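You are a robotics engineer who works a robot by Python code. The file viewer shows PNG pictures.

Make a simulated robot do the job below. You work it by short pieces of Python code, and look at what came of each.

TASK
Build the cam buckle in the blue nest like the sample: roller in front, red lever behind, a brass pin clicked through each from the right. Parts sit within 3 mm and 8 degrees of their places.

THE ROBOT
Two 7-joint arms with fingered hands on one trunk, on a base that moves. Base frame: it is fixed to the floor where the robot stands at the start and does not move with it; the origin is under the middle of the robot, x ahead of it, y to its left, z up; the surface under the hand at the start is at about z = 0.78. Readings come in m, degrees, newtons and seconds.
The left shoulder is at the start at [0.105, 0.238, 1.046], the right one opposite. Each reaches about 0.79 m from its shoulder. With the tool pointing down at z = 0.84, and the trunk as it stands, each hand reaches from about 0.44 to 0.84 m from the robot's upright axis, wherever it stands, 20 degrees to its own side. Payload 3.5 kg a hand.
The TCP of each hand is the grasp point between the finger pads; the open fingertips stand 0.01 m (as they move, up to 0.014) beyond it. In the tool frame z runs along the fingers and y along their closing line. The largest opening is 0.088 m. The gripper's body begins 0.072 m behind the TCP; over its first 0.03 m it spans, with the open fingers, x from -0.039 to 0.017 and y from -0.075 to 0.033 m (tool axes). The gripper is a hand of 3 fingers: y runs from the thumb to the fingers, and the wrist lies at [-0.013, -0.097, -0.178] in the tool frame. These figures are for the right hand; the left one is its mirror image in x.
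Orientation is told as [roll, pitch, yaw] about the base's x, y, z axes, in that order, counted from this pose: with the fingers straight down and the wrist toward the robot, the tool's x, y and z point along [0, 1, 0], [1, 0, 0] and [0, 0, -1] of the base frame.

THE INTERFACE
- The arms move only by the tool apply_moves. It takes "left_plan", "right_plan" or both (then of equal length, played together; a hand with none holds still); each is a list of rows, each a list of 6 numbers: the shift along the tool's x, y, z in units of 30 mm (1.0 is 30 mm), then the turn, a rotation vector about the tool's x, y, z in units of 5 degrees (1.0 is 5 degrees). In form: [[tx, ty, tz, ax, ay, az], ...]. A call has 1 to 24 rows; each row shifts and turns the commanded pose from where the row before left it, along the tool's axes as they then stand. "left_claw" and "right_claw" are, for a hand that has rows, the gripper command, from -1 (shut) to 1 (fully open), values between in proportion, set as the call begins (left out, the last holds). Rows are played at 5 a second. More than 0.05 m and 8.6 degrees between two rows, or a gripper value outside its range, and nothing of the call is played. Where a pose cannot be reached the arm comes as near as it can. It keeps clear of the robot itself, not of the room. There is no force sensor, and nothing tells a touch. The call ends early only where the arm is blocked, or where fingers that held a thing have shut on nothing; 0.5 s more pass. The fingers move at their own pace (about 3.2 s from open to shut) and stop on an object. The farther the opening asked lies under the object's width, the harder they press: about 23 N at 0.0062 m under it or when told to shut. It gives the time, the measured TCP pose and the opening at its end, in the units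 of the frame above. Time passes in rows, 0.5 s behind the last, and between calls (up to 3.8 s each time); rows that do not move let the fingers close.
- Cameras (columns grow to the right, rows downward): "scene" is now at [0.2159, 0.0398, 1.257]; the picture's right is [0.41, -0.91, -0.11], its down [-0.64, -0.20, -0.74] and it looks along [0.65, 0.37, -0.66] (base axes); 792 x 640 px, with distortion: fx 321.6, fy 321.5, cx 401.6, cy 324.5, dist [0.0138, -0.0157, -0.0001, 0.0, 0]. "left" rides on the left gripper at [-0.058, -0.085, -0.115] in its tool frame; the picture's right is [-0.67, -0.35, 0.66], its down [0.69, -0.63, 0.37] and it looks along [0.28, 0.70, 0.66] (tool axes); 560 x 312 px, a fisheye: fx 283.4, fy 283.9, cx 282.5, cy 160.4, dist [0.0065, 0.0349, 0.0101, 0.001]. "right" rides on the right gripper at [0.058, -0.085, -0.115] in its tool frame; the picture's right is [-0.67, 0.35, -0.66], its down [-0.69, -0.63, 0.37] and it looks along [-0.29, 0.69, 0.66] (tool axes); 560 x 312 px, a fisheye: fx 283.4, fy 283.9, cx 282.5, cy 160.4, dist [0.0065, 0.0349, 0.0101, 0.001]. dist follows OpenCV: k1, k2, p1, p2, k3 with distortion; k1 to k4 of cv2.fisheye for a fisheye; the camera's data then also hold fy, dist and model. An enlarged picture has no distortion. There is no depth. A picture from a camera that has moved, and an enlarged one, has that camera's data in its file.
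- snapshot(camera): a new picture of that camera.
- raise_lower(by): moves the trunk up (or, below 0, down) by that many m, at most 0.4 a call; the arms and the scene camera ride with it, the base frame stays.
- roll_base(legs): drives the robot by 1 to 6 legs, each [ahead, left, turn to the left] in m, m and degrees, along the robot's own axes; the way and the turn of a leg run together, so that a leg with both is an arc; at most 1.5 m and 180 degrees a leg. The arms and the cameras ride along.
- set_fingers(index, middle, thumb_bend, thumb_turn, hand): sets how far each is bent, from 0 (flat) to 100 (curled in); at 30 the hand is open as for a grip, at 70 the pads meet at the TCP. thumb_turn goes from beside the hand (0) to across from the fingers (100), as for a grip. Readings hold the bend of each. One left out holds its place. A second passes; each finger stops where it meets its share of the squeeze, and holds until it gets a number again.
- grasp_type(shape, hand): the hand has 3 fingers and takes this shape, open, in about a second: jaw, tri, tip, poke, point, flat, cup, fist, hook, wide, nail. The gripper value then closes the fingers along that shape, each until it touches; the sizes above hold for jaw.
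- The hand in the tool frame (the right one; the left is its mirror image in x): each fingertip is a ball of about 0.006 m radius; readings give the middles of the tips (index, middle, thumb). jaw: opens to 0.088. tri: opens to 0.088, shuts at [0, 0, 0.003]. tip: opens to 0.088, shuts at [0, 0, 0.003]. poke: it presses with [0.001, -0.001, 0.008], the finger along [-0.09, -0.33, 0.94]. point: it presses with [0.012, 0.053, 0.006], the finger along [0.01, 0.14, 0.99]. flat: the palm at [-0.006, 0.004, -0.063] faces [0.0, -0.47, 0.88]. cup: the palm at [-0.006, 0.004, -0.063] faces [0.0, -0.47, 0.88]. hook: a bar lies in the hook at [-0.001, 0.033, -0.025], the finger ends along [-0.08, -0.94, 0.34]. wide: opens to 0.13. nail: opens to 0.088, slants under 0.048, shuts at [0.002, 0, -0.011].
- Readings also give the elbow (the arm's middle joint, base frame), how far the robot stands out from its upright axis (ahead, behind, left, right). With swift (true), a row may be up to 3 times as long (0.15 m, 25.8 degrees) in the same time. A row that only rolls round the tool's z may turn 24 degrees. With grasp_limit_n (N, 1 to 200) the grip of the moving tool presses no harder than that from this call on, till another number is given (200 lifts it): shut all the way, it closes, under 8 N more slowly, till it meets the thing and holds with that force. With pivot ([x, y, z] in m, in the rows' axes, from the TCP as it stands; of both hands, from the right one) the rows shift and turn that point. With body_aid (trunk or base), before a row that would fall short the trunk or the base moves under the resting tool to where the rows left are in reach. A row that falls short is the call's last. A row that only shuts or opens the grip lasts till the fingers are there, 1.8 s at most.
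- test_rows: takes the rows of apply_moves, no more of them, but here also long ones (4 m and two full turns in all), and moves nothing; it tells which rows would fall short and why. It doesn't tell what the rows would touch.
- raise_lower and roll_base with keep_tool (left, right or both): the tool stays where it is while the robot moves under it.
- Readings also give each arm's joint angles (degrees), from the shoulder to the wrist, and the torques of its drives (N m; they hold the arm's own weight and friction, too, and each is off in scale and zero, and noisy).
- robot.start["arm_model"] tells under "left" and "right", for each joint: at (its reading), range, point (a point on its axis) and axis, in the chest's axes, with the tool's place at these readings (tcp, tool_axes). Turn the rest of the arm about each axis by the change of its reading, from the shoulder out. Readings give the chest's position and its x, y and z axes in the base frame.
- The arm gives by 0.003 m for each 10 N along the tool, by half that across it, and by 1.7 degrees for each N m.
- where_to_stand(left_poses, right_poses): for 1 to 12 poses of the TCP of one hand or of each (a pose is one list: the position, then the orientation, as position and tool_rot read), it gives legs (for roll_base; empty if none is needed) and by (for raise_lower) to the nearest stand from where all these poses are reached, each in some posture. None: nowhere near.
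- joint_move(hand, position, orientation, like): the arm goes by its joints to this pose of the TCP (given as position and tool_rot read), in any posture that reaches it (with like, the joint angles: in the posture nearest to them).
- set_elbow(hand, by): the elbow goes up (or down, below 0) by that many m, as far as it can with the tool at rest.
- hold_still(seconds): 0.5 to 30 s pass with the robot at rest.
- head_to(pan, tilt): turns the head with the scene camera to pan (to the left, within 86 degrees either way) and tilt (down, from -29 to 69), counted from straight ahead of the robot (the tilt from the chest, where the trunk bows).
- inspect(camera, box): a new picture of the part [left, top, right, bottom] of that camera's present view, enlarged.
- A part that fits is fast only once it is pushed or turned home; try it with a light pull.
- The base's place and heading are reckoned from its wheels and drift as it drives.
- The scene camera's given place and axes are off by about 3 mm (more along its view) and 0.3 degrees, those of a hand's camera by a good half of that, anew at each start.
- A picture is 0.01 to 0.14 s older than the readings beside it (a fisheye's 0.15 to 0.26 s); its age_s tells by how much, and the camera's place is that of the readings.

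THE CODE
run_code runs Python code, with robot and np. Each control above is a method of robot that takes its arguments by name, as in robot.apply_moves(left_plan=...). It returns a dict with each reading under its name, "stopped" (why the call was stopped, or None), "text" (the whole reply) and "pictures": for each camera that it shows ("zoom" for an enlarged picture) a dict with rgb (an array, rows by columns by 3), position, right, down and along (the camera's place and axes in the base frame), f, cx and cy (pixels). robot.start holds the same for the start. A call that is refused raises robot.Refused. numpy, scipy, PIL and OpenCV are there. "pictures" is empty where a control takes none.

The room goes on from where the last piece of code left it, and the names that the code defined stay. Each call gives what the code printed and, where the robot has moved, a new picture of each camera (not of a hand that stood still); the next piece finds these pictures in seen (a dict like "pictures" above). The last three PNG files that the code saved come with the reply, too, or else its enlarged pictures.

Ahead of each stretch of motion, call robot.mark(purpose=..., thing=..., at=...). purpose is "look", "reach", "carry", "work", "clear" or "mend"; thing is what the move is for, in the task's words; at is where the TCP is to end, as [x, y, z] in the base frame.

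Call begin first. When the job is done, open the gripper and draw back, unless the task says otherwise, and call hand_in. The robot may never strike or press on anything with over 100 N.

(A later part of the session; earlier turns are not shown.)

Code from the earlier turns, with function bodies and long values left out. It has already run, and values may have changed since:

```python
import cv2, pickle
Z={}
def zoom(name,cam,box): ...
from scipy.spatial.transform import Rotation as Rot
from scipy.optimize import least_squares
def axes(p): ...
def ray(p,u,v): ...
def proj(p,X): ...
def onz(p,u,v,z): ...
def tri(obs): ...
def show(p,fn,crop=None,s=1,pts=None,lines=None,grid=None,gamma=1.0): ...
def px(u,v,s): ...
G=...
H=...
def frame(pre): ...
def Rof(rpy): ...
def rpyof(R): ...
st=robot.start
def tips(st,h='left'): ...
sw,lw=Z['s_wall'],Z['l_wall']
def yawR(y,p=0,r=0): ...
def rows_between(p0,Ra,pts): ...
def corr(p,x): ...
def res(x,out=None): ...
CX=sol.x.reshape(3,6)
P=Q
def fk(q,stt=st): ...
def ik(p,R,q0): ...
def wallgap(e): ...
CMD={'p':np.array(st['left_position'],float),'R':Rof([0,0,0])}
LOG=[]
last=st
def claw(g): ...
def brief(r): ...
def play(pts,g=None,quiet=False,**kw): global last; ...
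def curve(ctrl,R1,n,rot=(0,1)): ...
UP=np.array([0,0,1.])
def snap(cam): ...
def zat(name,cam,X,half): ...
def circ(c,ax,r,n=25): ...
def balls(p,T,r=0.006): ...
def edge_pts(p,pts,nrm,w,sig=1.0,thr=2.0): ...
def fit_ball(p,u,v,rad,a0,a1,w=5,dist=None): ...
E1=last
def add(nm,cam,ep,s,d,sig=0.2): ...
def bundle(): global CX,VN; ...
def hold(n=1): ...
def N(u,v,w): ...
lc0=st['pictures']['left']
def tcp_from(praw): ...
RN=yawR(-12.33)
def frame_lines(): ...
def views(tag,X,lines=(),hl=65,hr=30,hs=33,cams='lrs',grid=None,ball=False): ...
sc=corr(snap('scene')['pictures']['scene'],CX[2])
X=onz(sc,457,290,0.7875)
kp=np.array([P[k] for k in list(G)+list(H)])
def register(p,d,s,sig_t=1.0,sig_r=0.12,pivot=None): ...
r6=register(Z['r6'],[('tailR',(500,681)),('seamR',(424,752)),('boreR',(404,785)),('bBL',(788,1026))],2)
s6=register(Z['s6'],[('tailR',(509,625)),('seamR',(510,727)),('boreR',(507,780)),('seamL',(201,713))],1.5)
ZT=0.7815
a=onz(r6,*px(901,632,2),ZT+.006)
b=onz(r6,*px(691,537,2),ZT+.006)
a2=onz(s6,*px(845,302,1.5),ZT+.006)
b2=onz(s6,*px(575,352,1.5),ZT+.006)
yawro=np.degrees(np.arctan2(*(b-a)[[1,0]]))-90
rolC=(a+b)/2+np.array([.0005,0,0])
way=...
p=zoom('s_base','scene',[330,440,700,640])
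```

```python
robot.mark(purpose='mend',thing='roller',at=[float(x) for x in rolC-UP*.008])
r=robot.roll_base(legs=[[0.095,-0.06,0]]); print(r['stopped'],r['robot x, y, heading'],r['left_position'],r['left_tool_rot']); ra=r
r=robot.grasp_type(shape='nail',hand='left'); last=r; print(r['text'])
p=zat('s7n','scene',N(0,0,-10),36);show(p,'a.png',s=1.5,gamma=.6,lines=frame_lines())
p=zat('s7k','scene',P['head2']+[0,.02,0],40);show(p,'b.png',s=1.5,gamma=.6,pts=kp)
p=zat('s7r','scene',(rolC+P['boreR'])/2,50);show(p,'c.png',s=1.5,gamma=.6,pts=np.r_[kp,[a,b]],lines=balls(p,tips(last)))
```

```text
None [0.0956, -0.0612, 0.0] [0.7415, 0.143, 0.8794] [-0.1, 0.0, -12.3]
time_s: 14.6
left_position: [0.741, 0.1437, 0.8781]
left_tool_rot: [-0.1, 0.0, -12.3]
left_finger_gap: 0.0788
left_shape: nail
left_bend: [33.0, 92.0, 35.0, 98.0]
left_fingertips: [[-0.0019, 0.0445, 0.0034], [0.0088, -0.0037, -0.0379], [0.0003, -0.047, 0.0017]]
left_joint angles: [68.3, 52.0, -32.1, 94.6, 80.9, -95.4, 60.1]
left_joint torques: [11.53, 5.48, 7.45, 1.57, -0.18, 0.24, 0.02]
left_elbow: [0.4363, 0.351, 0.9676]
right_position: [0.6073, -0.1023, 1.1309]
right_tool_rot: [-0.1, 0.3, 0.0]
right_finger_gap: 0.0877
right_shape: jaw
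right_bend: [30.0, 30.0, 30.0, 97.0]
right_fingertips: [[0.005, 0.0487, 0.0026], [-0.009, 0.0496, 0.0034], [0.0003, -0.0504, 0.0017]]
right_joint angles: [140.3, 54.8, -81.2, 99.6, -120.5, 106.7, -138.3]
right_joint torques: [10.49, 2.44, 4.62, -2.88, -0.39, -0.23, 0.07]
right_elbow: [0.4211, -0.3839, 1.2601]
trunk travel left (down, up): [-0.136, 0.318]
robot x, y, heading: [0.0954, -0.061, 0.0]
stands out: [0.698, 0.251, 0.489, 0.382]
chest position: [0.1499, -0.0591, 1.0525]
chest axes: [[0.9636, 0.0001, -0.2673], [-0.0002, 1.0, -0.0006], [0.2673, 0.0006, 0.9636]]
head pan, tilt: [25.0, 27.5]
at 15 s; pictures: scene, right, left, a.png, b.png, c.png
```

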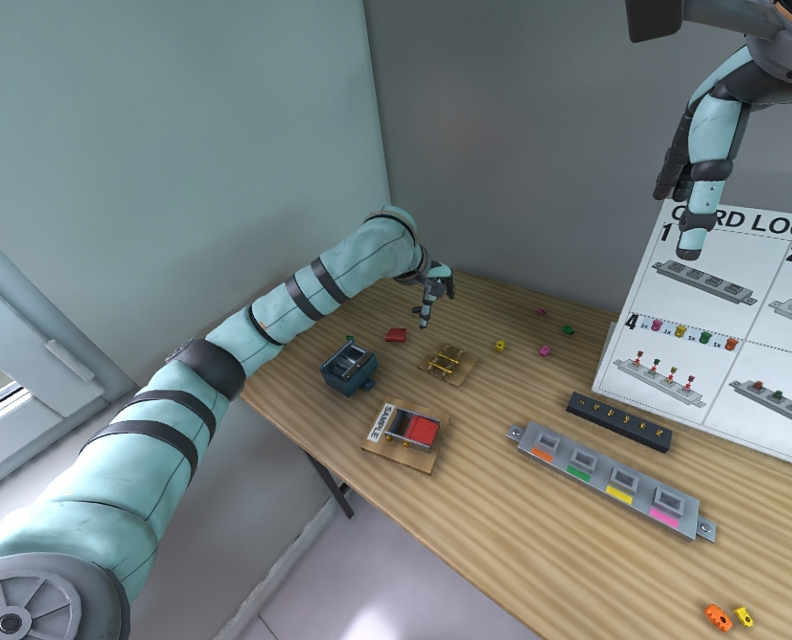

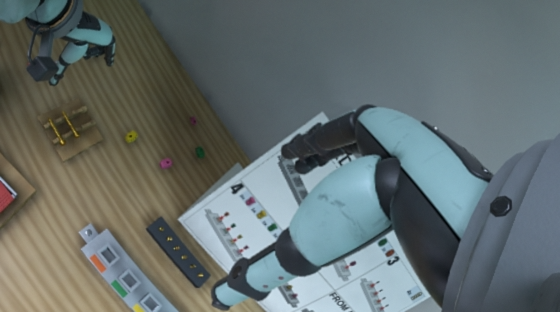

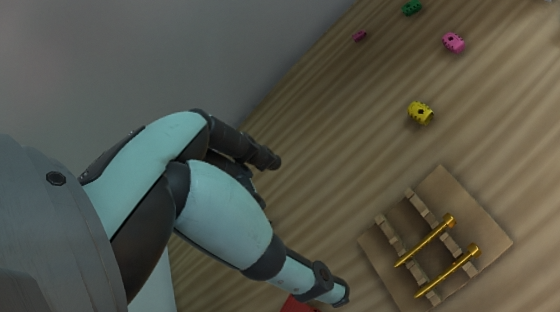

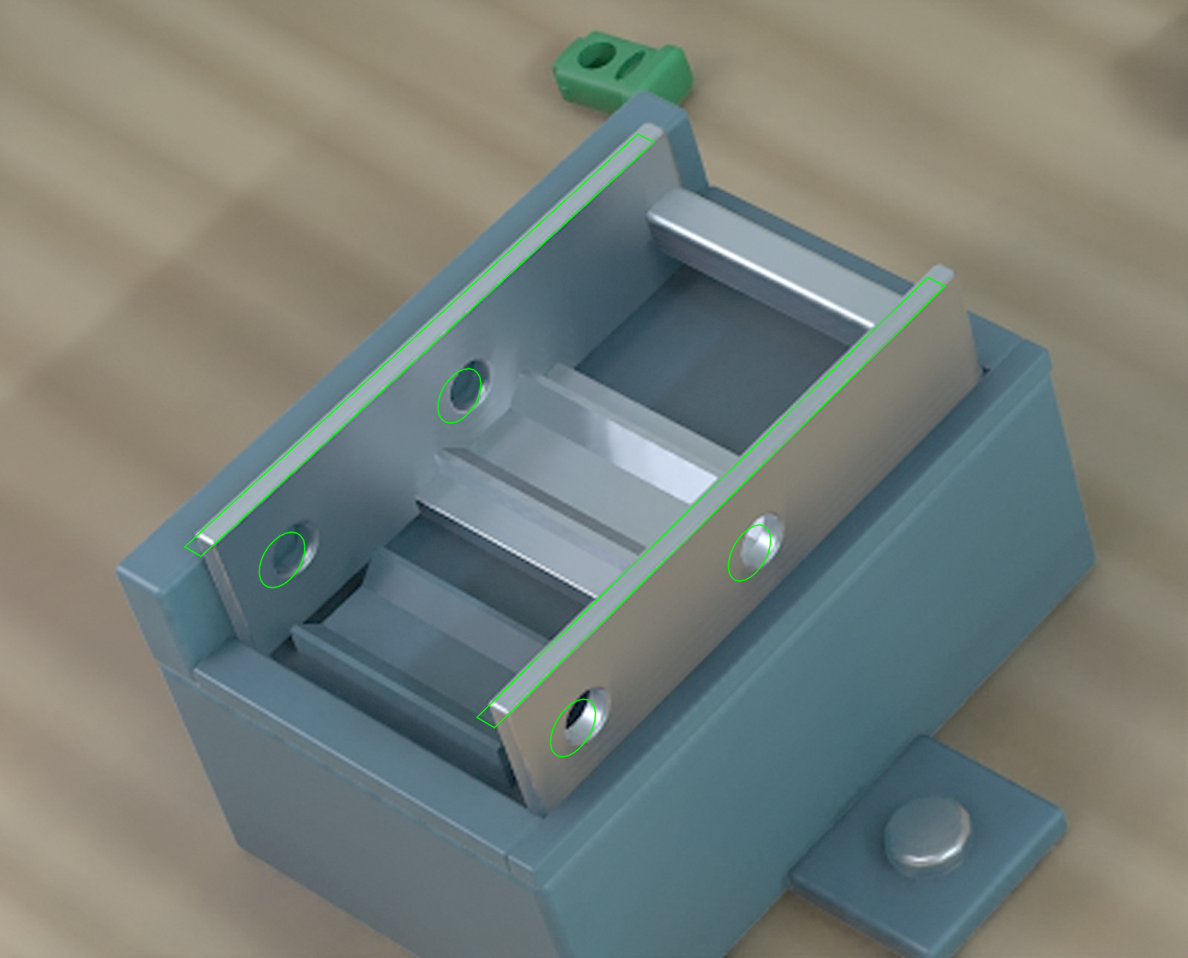

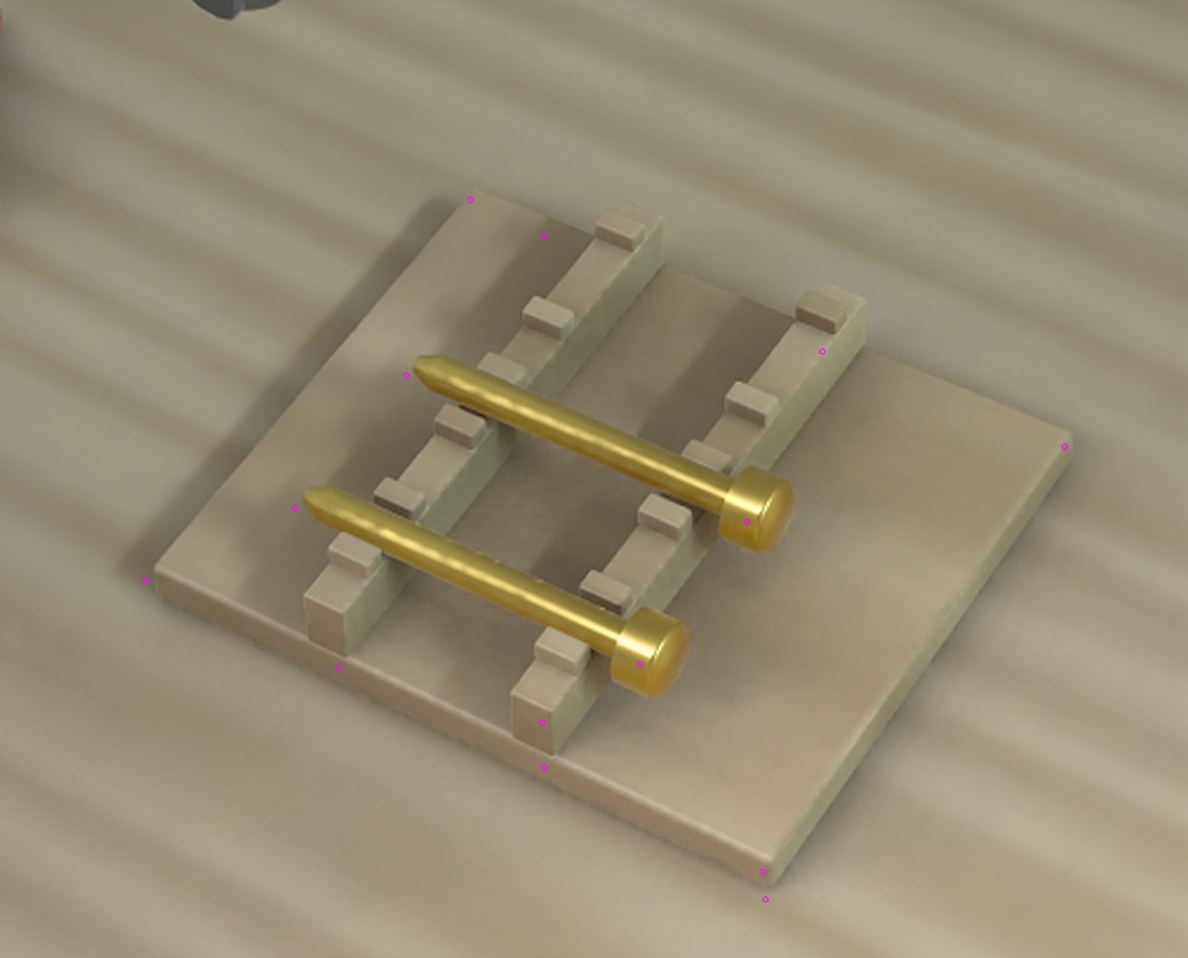

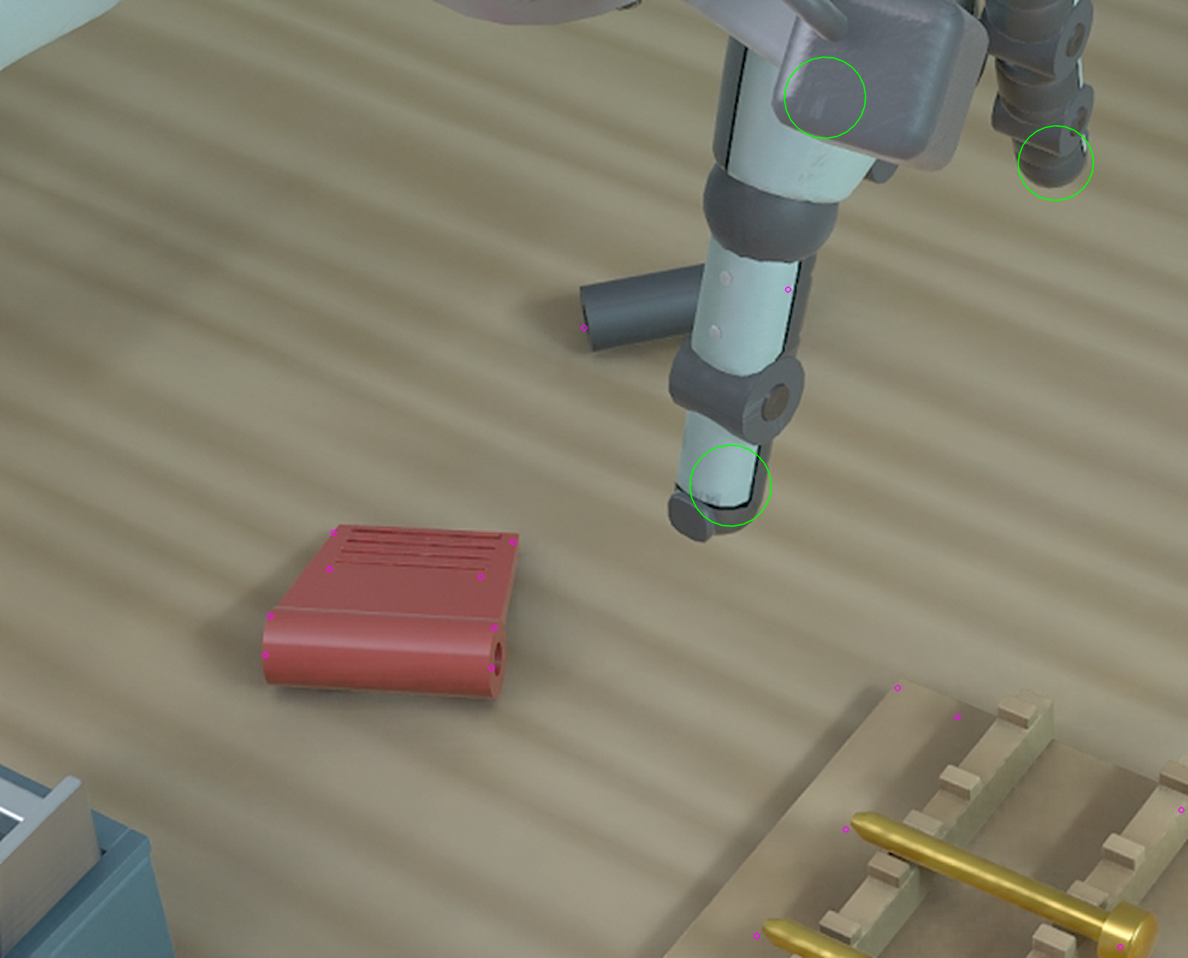

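```python
P['rolA']=a+[.0005,0,0];P['rolB']=b+[.0005,0,0]
ob=[('s7n','hRF',(586,714)),('s7n','hRB',(762,540)),('s7n','hLF',(295,549)),('s7n','hLB',(470,386)),('s7n','RBo',(956,274)),('s7n','LFo',(195,536)),
('s7k','tip1',(304,497)),('s7k','tip2',(414,365)),('s7k','head1',(650,652)),('s7k','head2',(756,509)),('s7k','bFL',(154,569)),('s7k','railRt',(552,711)),('s7r','tailL',(339,524)),('s7r','tailR',(520,534)),('s7r','boreR',(498,659)),('s7r','rolB',(587,319))]
cc=np.array([.68,.2,0])
def TT(x,X): return Rot.from_euler('z',x[2],degrees=True).apply(X-cc)+cc+np.array([x[0],x[1],0])/1000
f=lambda x:np.concatenate([proj(Z[n],TT(x,P[k]))[0]-px(*uv,1.5) for n,k,uv in ob])
x=least_squares(f,np.zeros(3)).x;print(x,f(x).round(1))
for k in list(P): P[k]=TT(x,P[k])
cN,AN=frame('');yN=np.degrees(np.arctan2(AN[1,0],AN[0,0]));RN=yawR(yN);print(cN,yN);yawro+=x[2]
kp=np.array([P[k] for k in list(G)+list(H)+['rolA','rolB']])
rolC=(P['rolA']+P['rolB'])/2;Rr=yawR(yawro)
CMD['p']=(np.array(ra['left_position'])+np.array(last['left_position'])+tcp_from(seen['left'])[0])/3;CMD['R']=Rof([-0.05,0,-12.3])
tgt=rolC+UP*0.026+0.002*Rr[:,0]
r=play(curve([tgt+UP*0.055,tgt],Rr,11))
views('8',rolC+UP*.012,[circ(P['rolA'],Rr[:,0],.006),circ(P['rolB'],Rr[:,0],.006)],ball=True)
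```

```text
[ 2.003  -0.3739  0.0728] [ 1.   1.  -0.4  1.1  0.9  0.2  1.2 -1.2 -0.7  0.7  1.9 -0.7 -0.4 -0.4
 -0.2 -0.4 -1.4 -0.4 -1.2  0.4 -0.   0.  -0.9 -0.9 -0.   1.2 -1.   0.6
 -0.5  0.9  1.6  0.3]
[0.6127 0.2754 0.8353] -12.261770249084174
stopped None t 17.7 pos [0.8319, 0.2233, 0.812] rot [-0.1, 0.0, 33.0] gap 0.0841 bend [33.0, 93.0, 33.0, 97.0]
 cmd [0.8305 0.2229 0.8135] [ 0.    0.   32.85] err mm [ 1.4  0.4 -1.5]
 tips [[-0.0017, 0.0447, 0.0032], [0.008, -0.0037, -0.0389], [0.0008, -0.0504, 0.0005]] elbow [0.4725, 0.2837, 0.9629] wall 0.232
 q [75.7, 40.1, -38.0, 60.9, 58.4, -95.8, 88.8] tau [13.07, 6.04, 5.87, 2.63, -0.33, 0.13, 0.04] chest [0.1502, -0.0593, 1.0525] base [0.0954, -0.061, 0.0]
settled [0.8315 0.2234 0.8124] [-0.23  0.07 32.92] -cmd [ 1.   0.5 -1.1]
at 18 s; pictures: scene, left, a.png, b.png, c.png
```

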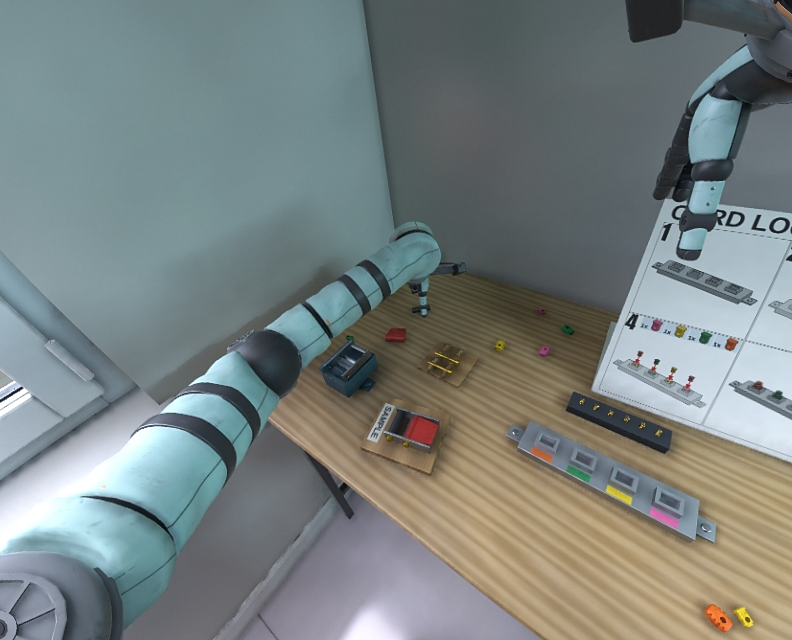

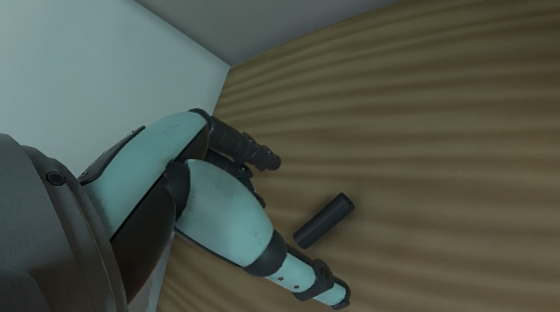

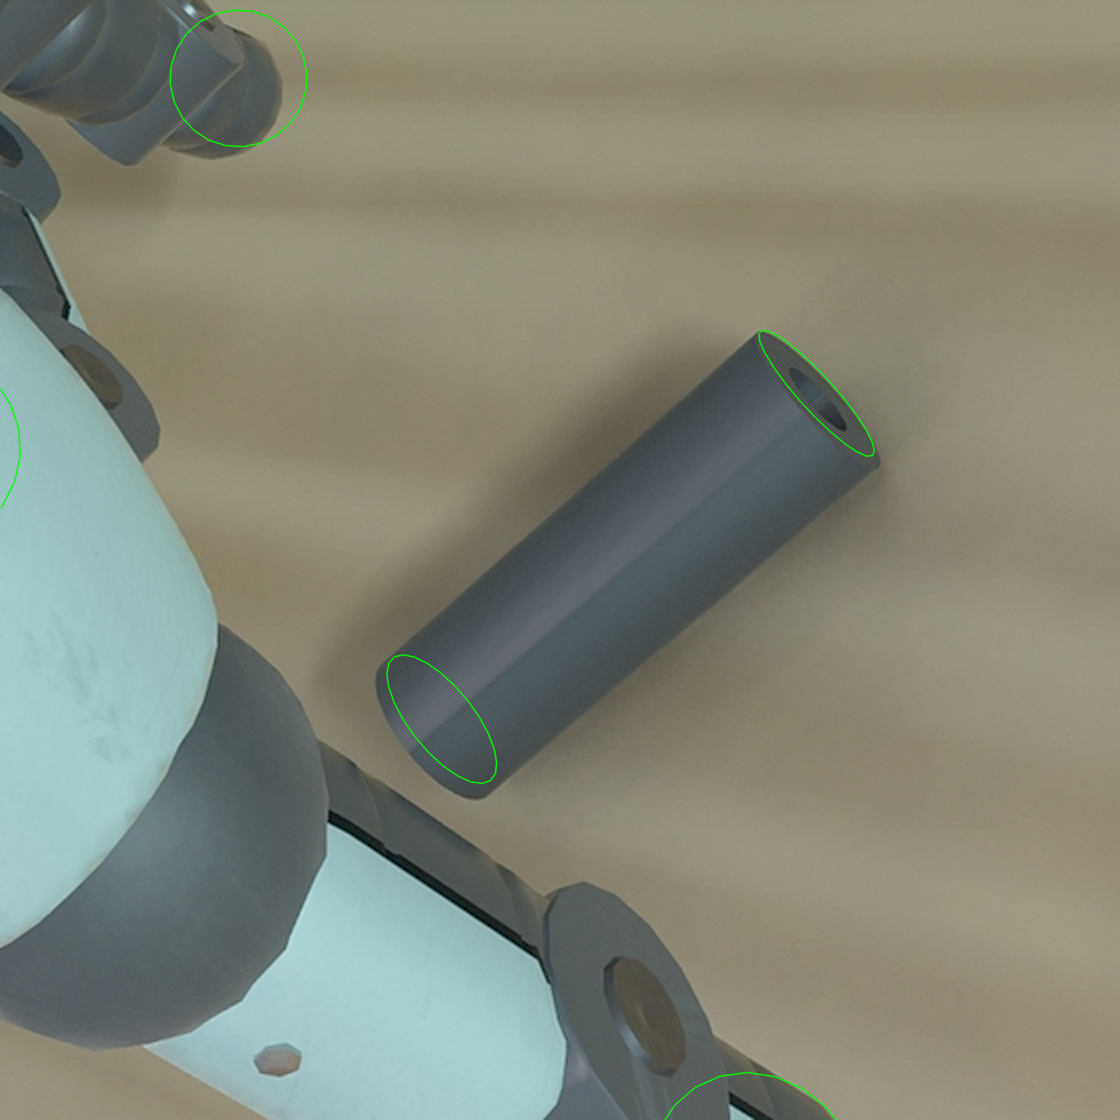

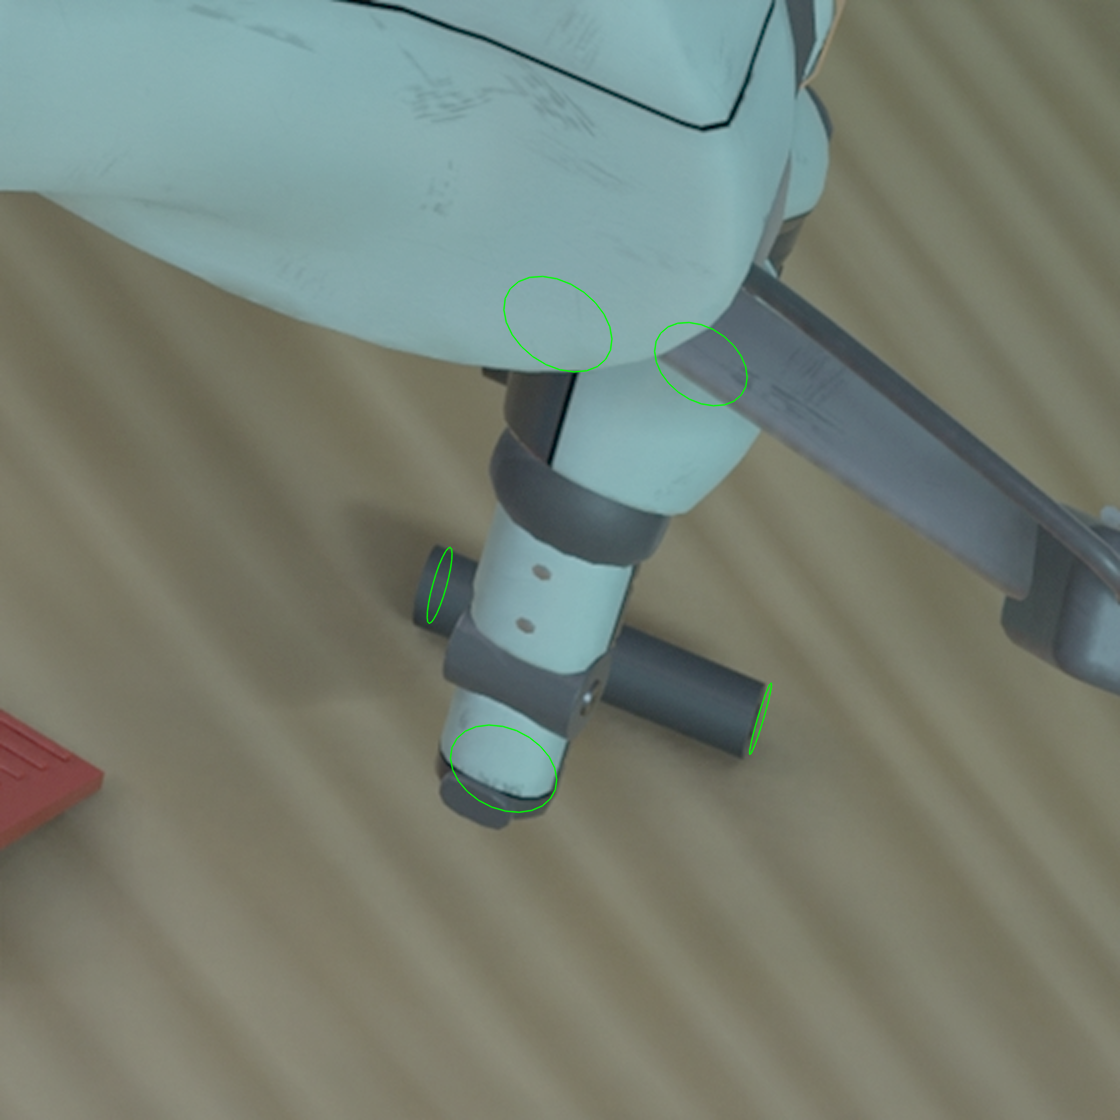

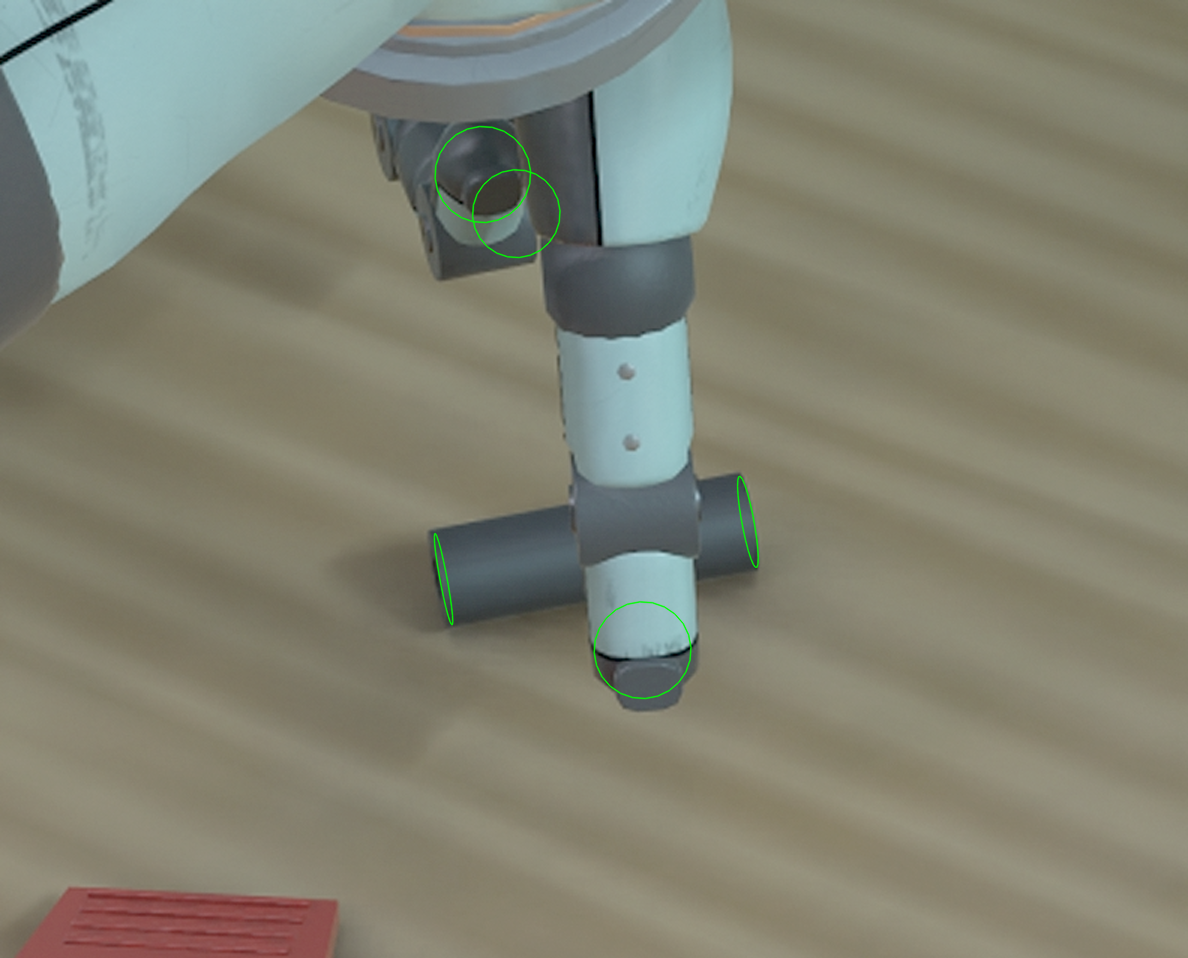

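```python
a8=onz(Z['l8'],*px(818,399,2),ZT+.006);b8=onz(Z['l8'],*px(434,729,2),ZT+.006);print(a8,b8,np.linalg.norm(a8-b8))
a9=onz(Z['s8'],*px(747,521,1.5),ZT+.006);b9=onz(Z['s8'],*px(438,578,1.5),ZT+.006);print(a9,b9,np.linalg.norm(a9-b9))
P['rolA']=(a8+a9)/2;P['rolB']=(b8+b9)/2;rolC=(P['rolA']+P['rolB'])/2
CMD['p']=CMD['p']+np.array([.0012,.0004,-.0013])
tgt=rolC+UP*0.009+0.0005*Rr[:,0]+0.001*Rr[:,1]
r=play(curve([tgt],Rr,10),g=0.022)
rl=lambda:[circ(P['rolA'],Rr[:,0],.006),circ(P['rolB'],Rr[:,0],.006)]
views('9',rolC+UP*.012,rl(),ball=True)
```

```text
[0.8419 0.2043 0.7875] [0.8198 0.2388 0.7875] 0.040973470153825506
[0.8425 0.2045 0.7875] [0.8206 0.2388 0.7875] 0.040677927335004735
stopped None t 21.4 pos [0.8304, 0.223, 0.7981] rot [-0.2, 0.0, 33.0] gap 0.0221 bend [71.0, 93.0, 50.0, 100.0]
 cmd [0.8318 0.2225 0.7965] [ 0.    0.   32.85] err mm [-1.4  0.5  1.6]
 tips [[-0.0015, 0.0172, -0.0103], [0.0083, -0.0031, -0.0401], [-0.0012, -0.0181, -0.012]] elbow [0.47, 0.2842, 0.9561] wall 0.232
 q [74.7, 39.4, -38.6, 60.0, 56.9, -93.6, 88.5] tau [13.1, 5.55, 5.62, 2.73, -0.43, 0.12, 0.04] chest [0.1501, -0.0592, 1.0525] base [0.0954, -0.061, 0.0]
settled [0.8328 0.2215 0.798 ] [-0.24  0.03 32.93] -cmd [ 1.1 -1.   1.5]
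at 21 s; pictures: scene, left, a.png, b.png, c.png
```

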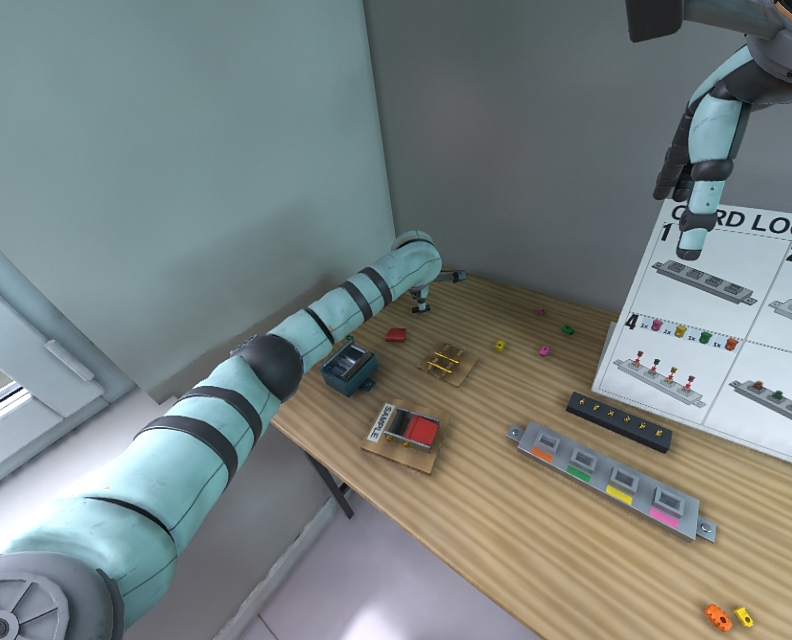

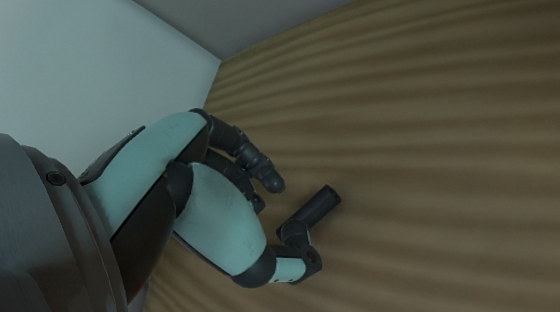

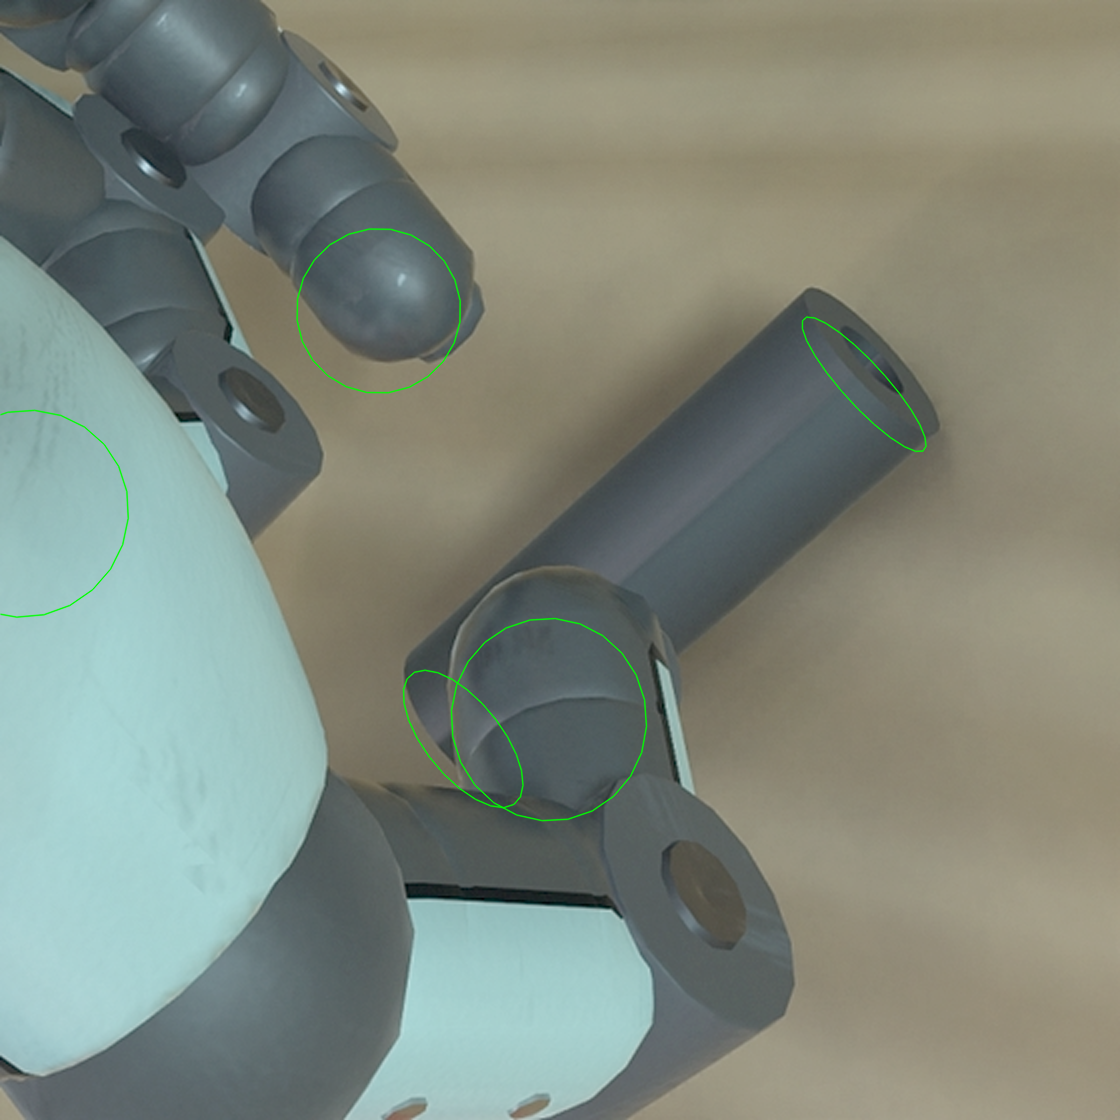

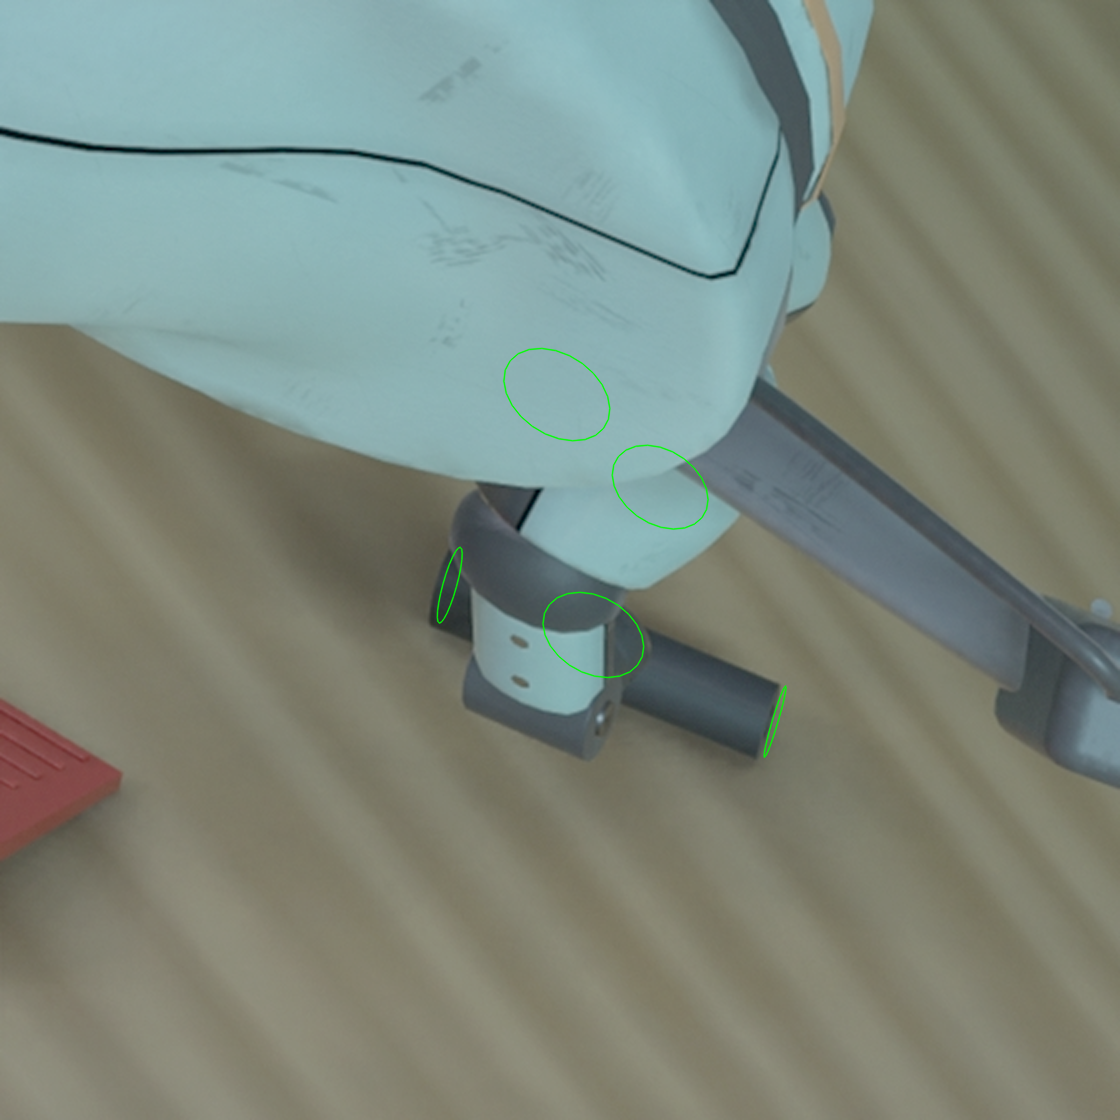

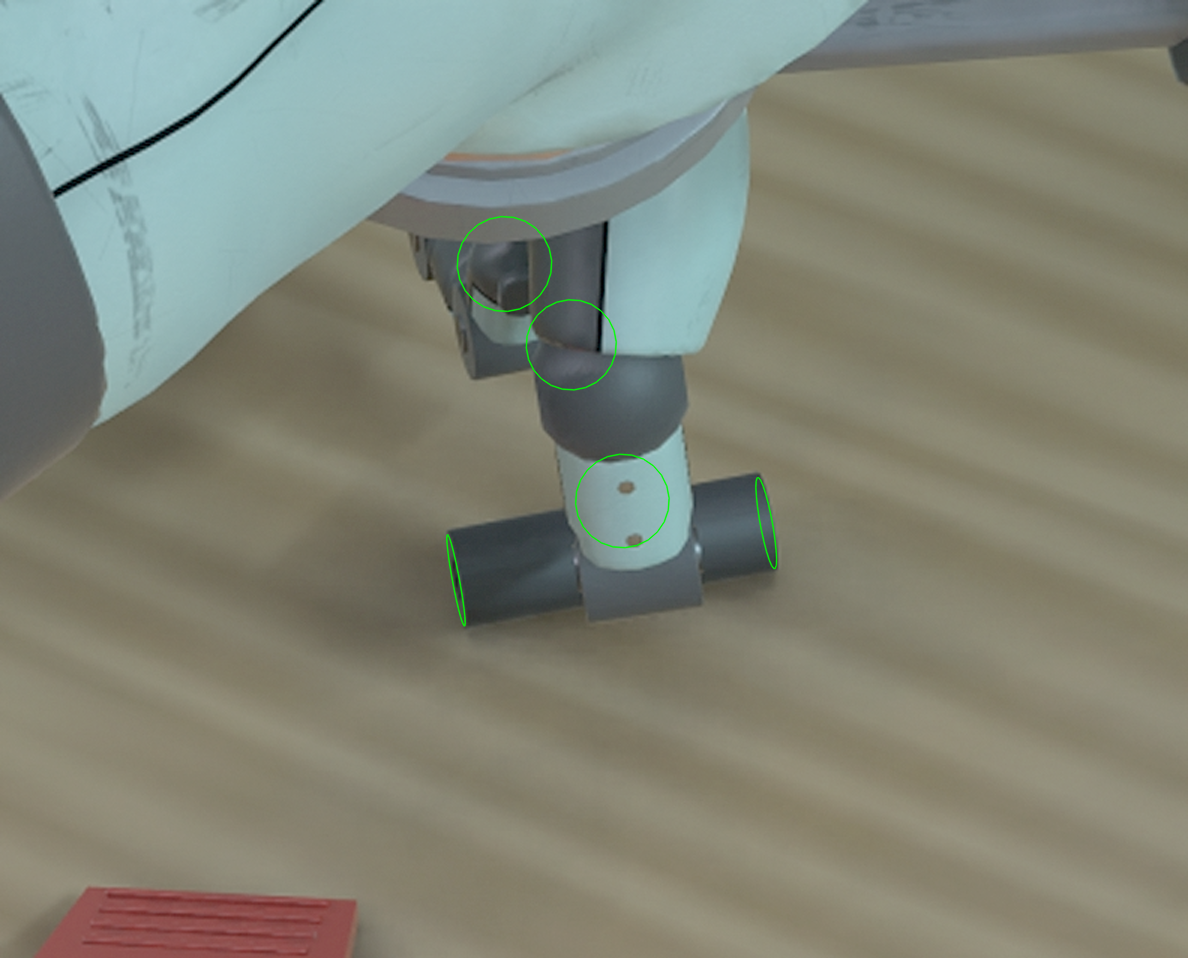

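```python
prs=[(st,lc0),(E1,Z['l1_raw']),(LOG[1][2],Z['l2_raw']),(LOG[3][2],Z['l3_raw']),(LOG[4][2],Z['l4_raw']),(LOG[5][2],Z['l5_raw']),(LOG[6][2],Z['l8_raw']),(LOG[7][2],Z['l9_raw'])]
mts=np.array([Rof(e['left_tool_rot']).T@(p['position']-np.array(e['left_position'])) for e,p in prs]);print(mts*1000,mts.mean(0))
MR=Rot.from_matrix([Rof(e['left_tool_rot']).T@axes(p) for e,p in prs]).mean().as_matrix()
MT0=mts[:2].mean(0);MT=mts.mean(0)
def toolpic(praw,pose=None):
    q=dict(praw);t,R=pose if pose is not None else (np.zeros(3),np.eye(3))
    q['position']=t+R@MT0;q['right'],q['down'],q['along']=(R@MR).T; return corr(q,CX[0])
def unit(v): v=np.array(v,float);return v/np.linalg.norm(v)
def cyl_sil(o,A,d,r,s0,s1,n=15):
    w=o-A;w=w-d*(w@d);D=np.linalg.norm(w);w/=D;t=np.cross(d,w);ca=r/D;sa=np.sqrt(1-ca*ca)
    s=np.linspace(s0,s1,n);return [A+np.outer(s,d)+r*(ca*w+sg*sa*t) for sg in(1,-1)]
def arc(o,C,d,r,a0,a1,n=15):
    w=o-C;w=unit(w-d*(w@d));t=np.cross(d,w);an=np.radians(np.linspace(a0,a1,n));return C+r*(np.outer(np.cos(an),w)+np.outer(np.sin(an),t))
def edgefit(model,x0,prior,ws=(6,3,2),thr=1.5,verbose=True,sig=1.0,xp=None):
    x=np.array(x0,float);xp=x.copy() if xp is None else np.array(xp,float)
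    for w in ws:
        M=[]
        for p,C in model(x):
            pts=[];nr=[]
            for c_ in C:
                q=proj(p,c_);t=np.gradient(q,axis=0);t/=np.linalg.norm(t,axis=1)[:,None];pts.append(q);nr.append(np.c_[-t[:,1],t[:,0]])
            pts=np.concatenate(pts);nr=np.concatenate(nr);E,ok=edge_pts(p,pts,nr,w,thr=thr,sig=sig)
            Hh,W=p['rgb'].shape[:2];ok&=(pts[:,0]>3)&(pts[:,0]<W-4)&(pts[:,1]>3)&(pts[:,1]<Hh-4)
            for poly in p.get('mask',[]): ok&=np.array([cv2.pointPolygonTest(np.float32(poly),(float(u),float(v)),False)<0 for u,v in pts])
            M.append((E,nr,ok))
        def f(x): return np.concatenate([((proj(p,np.concatenate(C))-E)*nr).sum(1)[ok]/0.6 for (p,C),(E,nr,ok) in zip(model(x),M)]+[(x-xp)/prior])
        s=least_squares(f,x,loss='cauchy',f_scale=1.5);x=s.x
    if verbose: print('fit',x.round(2),'sd',np.sqrt(np.diag(np.linalg.inv(s.jac.T@s.jac))).round(2),'n',[(int(m[2].sum()),len(m[2])) for m in M],'med px',(np.median(np.abs(f(x)[:-len(x)]))*.6).round(2))
    return x
def dirv(yaw,tilt): return unit([1,np.tan(np.radians(yaw)),np.tan(np.radians(tilt))])
def roller_curves(p,C,d,r=.00625,L=.041,rb=.0028):
    o=p['position'];A=C-d*L/2;Bq=C+d*L/2;out=cyl_sil(o,A,d,r,.002,L-.002,24)
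    for E_,sg in((A,-1),(Bq,1)):
        if (o-E_)@d*sg>0.12*np.linalg.norm(o-E_): out+=[arc(o,E_,d,r,-180,170,30),arc(o,E_,d,rb,-180,160,18)]
        else: out.append(arc(o,E_,d,r,-80,80))
    return out
t8=toolpic(Z['l8_raw']);a_,R_=tcp_from(Z['l8_raw']);x0=(rolC-a_)@R_*1000
def ptfit(p,uvA,uvB,x0,L=.041,s=2):
    f=lambda x:np.r_[(proj(p,[x[:3]/1000-dirv(*x[3:5])*L/2,x[:3]/1000+dirv(*x[3:5])*L/2])-[px(*uvA,s),px(*uvB,s)]).ravel(),(x-x0)/[3,3,1,3,.1]]
    return least_squares(f,x0).x
x0=ptfit(t8,(818,399),(434,729),np.r_[x0,0,0]);print(x0)
m=lambda x:[(t8,roller_curves(t8,x[:3]/1000,dirv(*x[3:5]),x[5]/1000,x[6]/1000,x[7]/1000))]
x8=edgefit(m,np.r_[x0,6.25,41,2.8],np.array([3,3,.5,3,.1,1,1,1]));show(t8,'a.png',s=2,gamma=.6,lines=m(x8)[0][1])
t9=toolpic(Z['l9_raw']);t9['mask']=[np.array([(440,680),(500,565),(600,555),(700,640),(800,1000),(330,1000),(330,770),(450,770)])/2]
a_,R_=tcp_from(Z['l9_raw']);x0=ptfit(t9,(871,360),(464,716),np.r_[(rolC-a_)@R_*1000,0,0]);print(x0)
m=lambda x:[(t9,roller_curves(t9,x[:3]/1000,dirv(*x[3:5]),x8[5]/1000,x8[6]/1000,x8[7]/1000))]
x9=edgefit(m,x0,np.array([3,3,3,3,.1]));show(t9,'b.png',s=2,gamma=.6,lines=m(x9)[0][1]+balls(t9,np.array(last['left_fingertips']),.0058))
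```

```text
[[ -56.4526  -85.7003 -115.5522]
 [ -56.2244  -84.4171 -114.806 ]
 [ -57.0014  -85.6428 -116.4014]
 [ -56.1214  -85.3626 -115.5027]
 [ -58.1687  -85.8481 -117.6011]
 [ -57.4518  -84.6478 -117.4999]
 [ -55.7688  -85.9257 -116.2028]
 [ -58.8363  -84.4489 -115.4953]] [-0.057  -0.0852 -0.1161]
[-1.3895 -1.1661 24.9451  0.6294  0.0047]
fit [-1.41 -1.09 24.95  0.56  0.02  6.41 40.84  2.96] sd [0.2  0.3  0.49 0.08 0.09 0.03 0.15 0.05] n [(109, 111)] med px 0.05
[-0.751  -0.4299  9.6648  1.0945 -0.0042]
fit [-0.9  -0.57  9.74  0.45  0.05] sd [0.05 0.09 0.12 0.09 0.09] n [(91, 111)] med px 0.04
at 21 s; pictures: a.png, b.png
```

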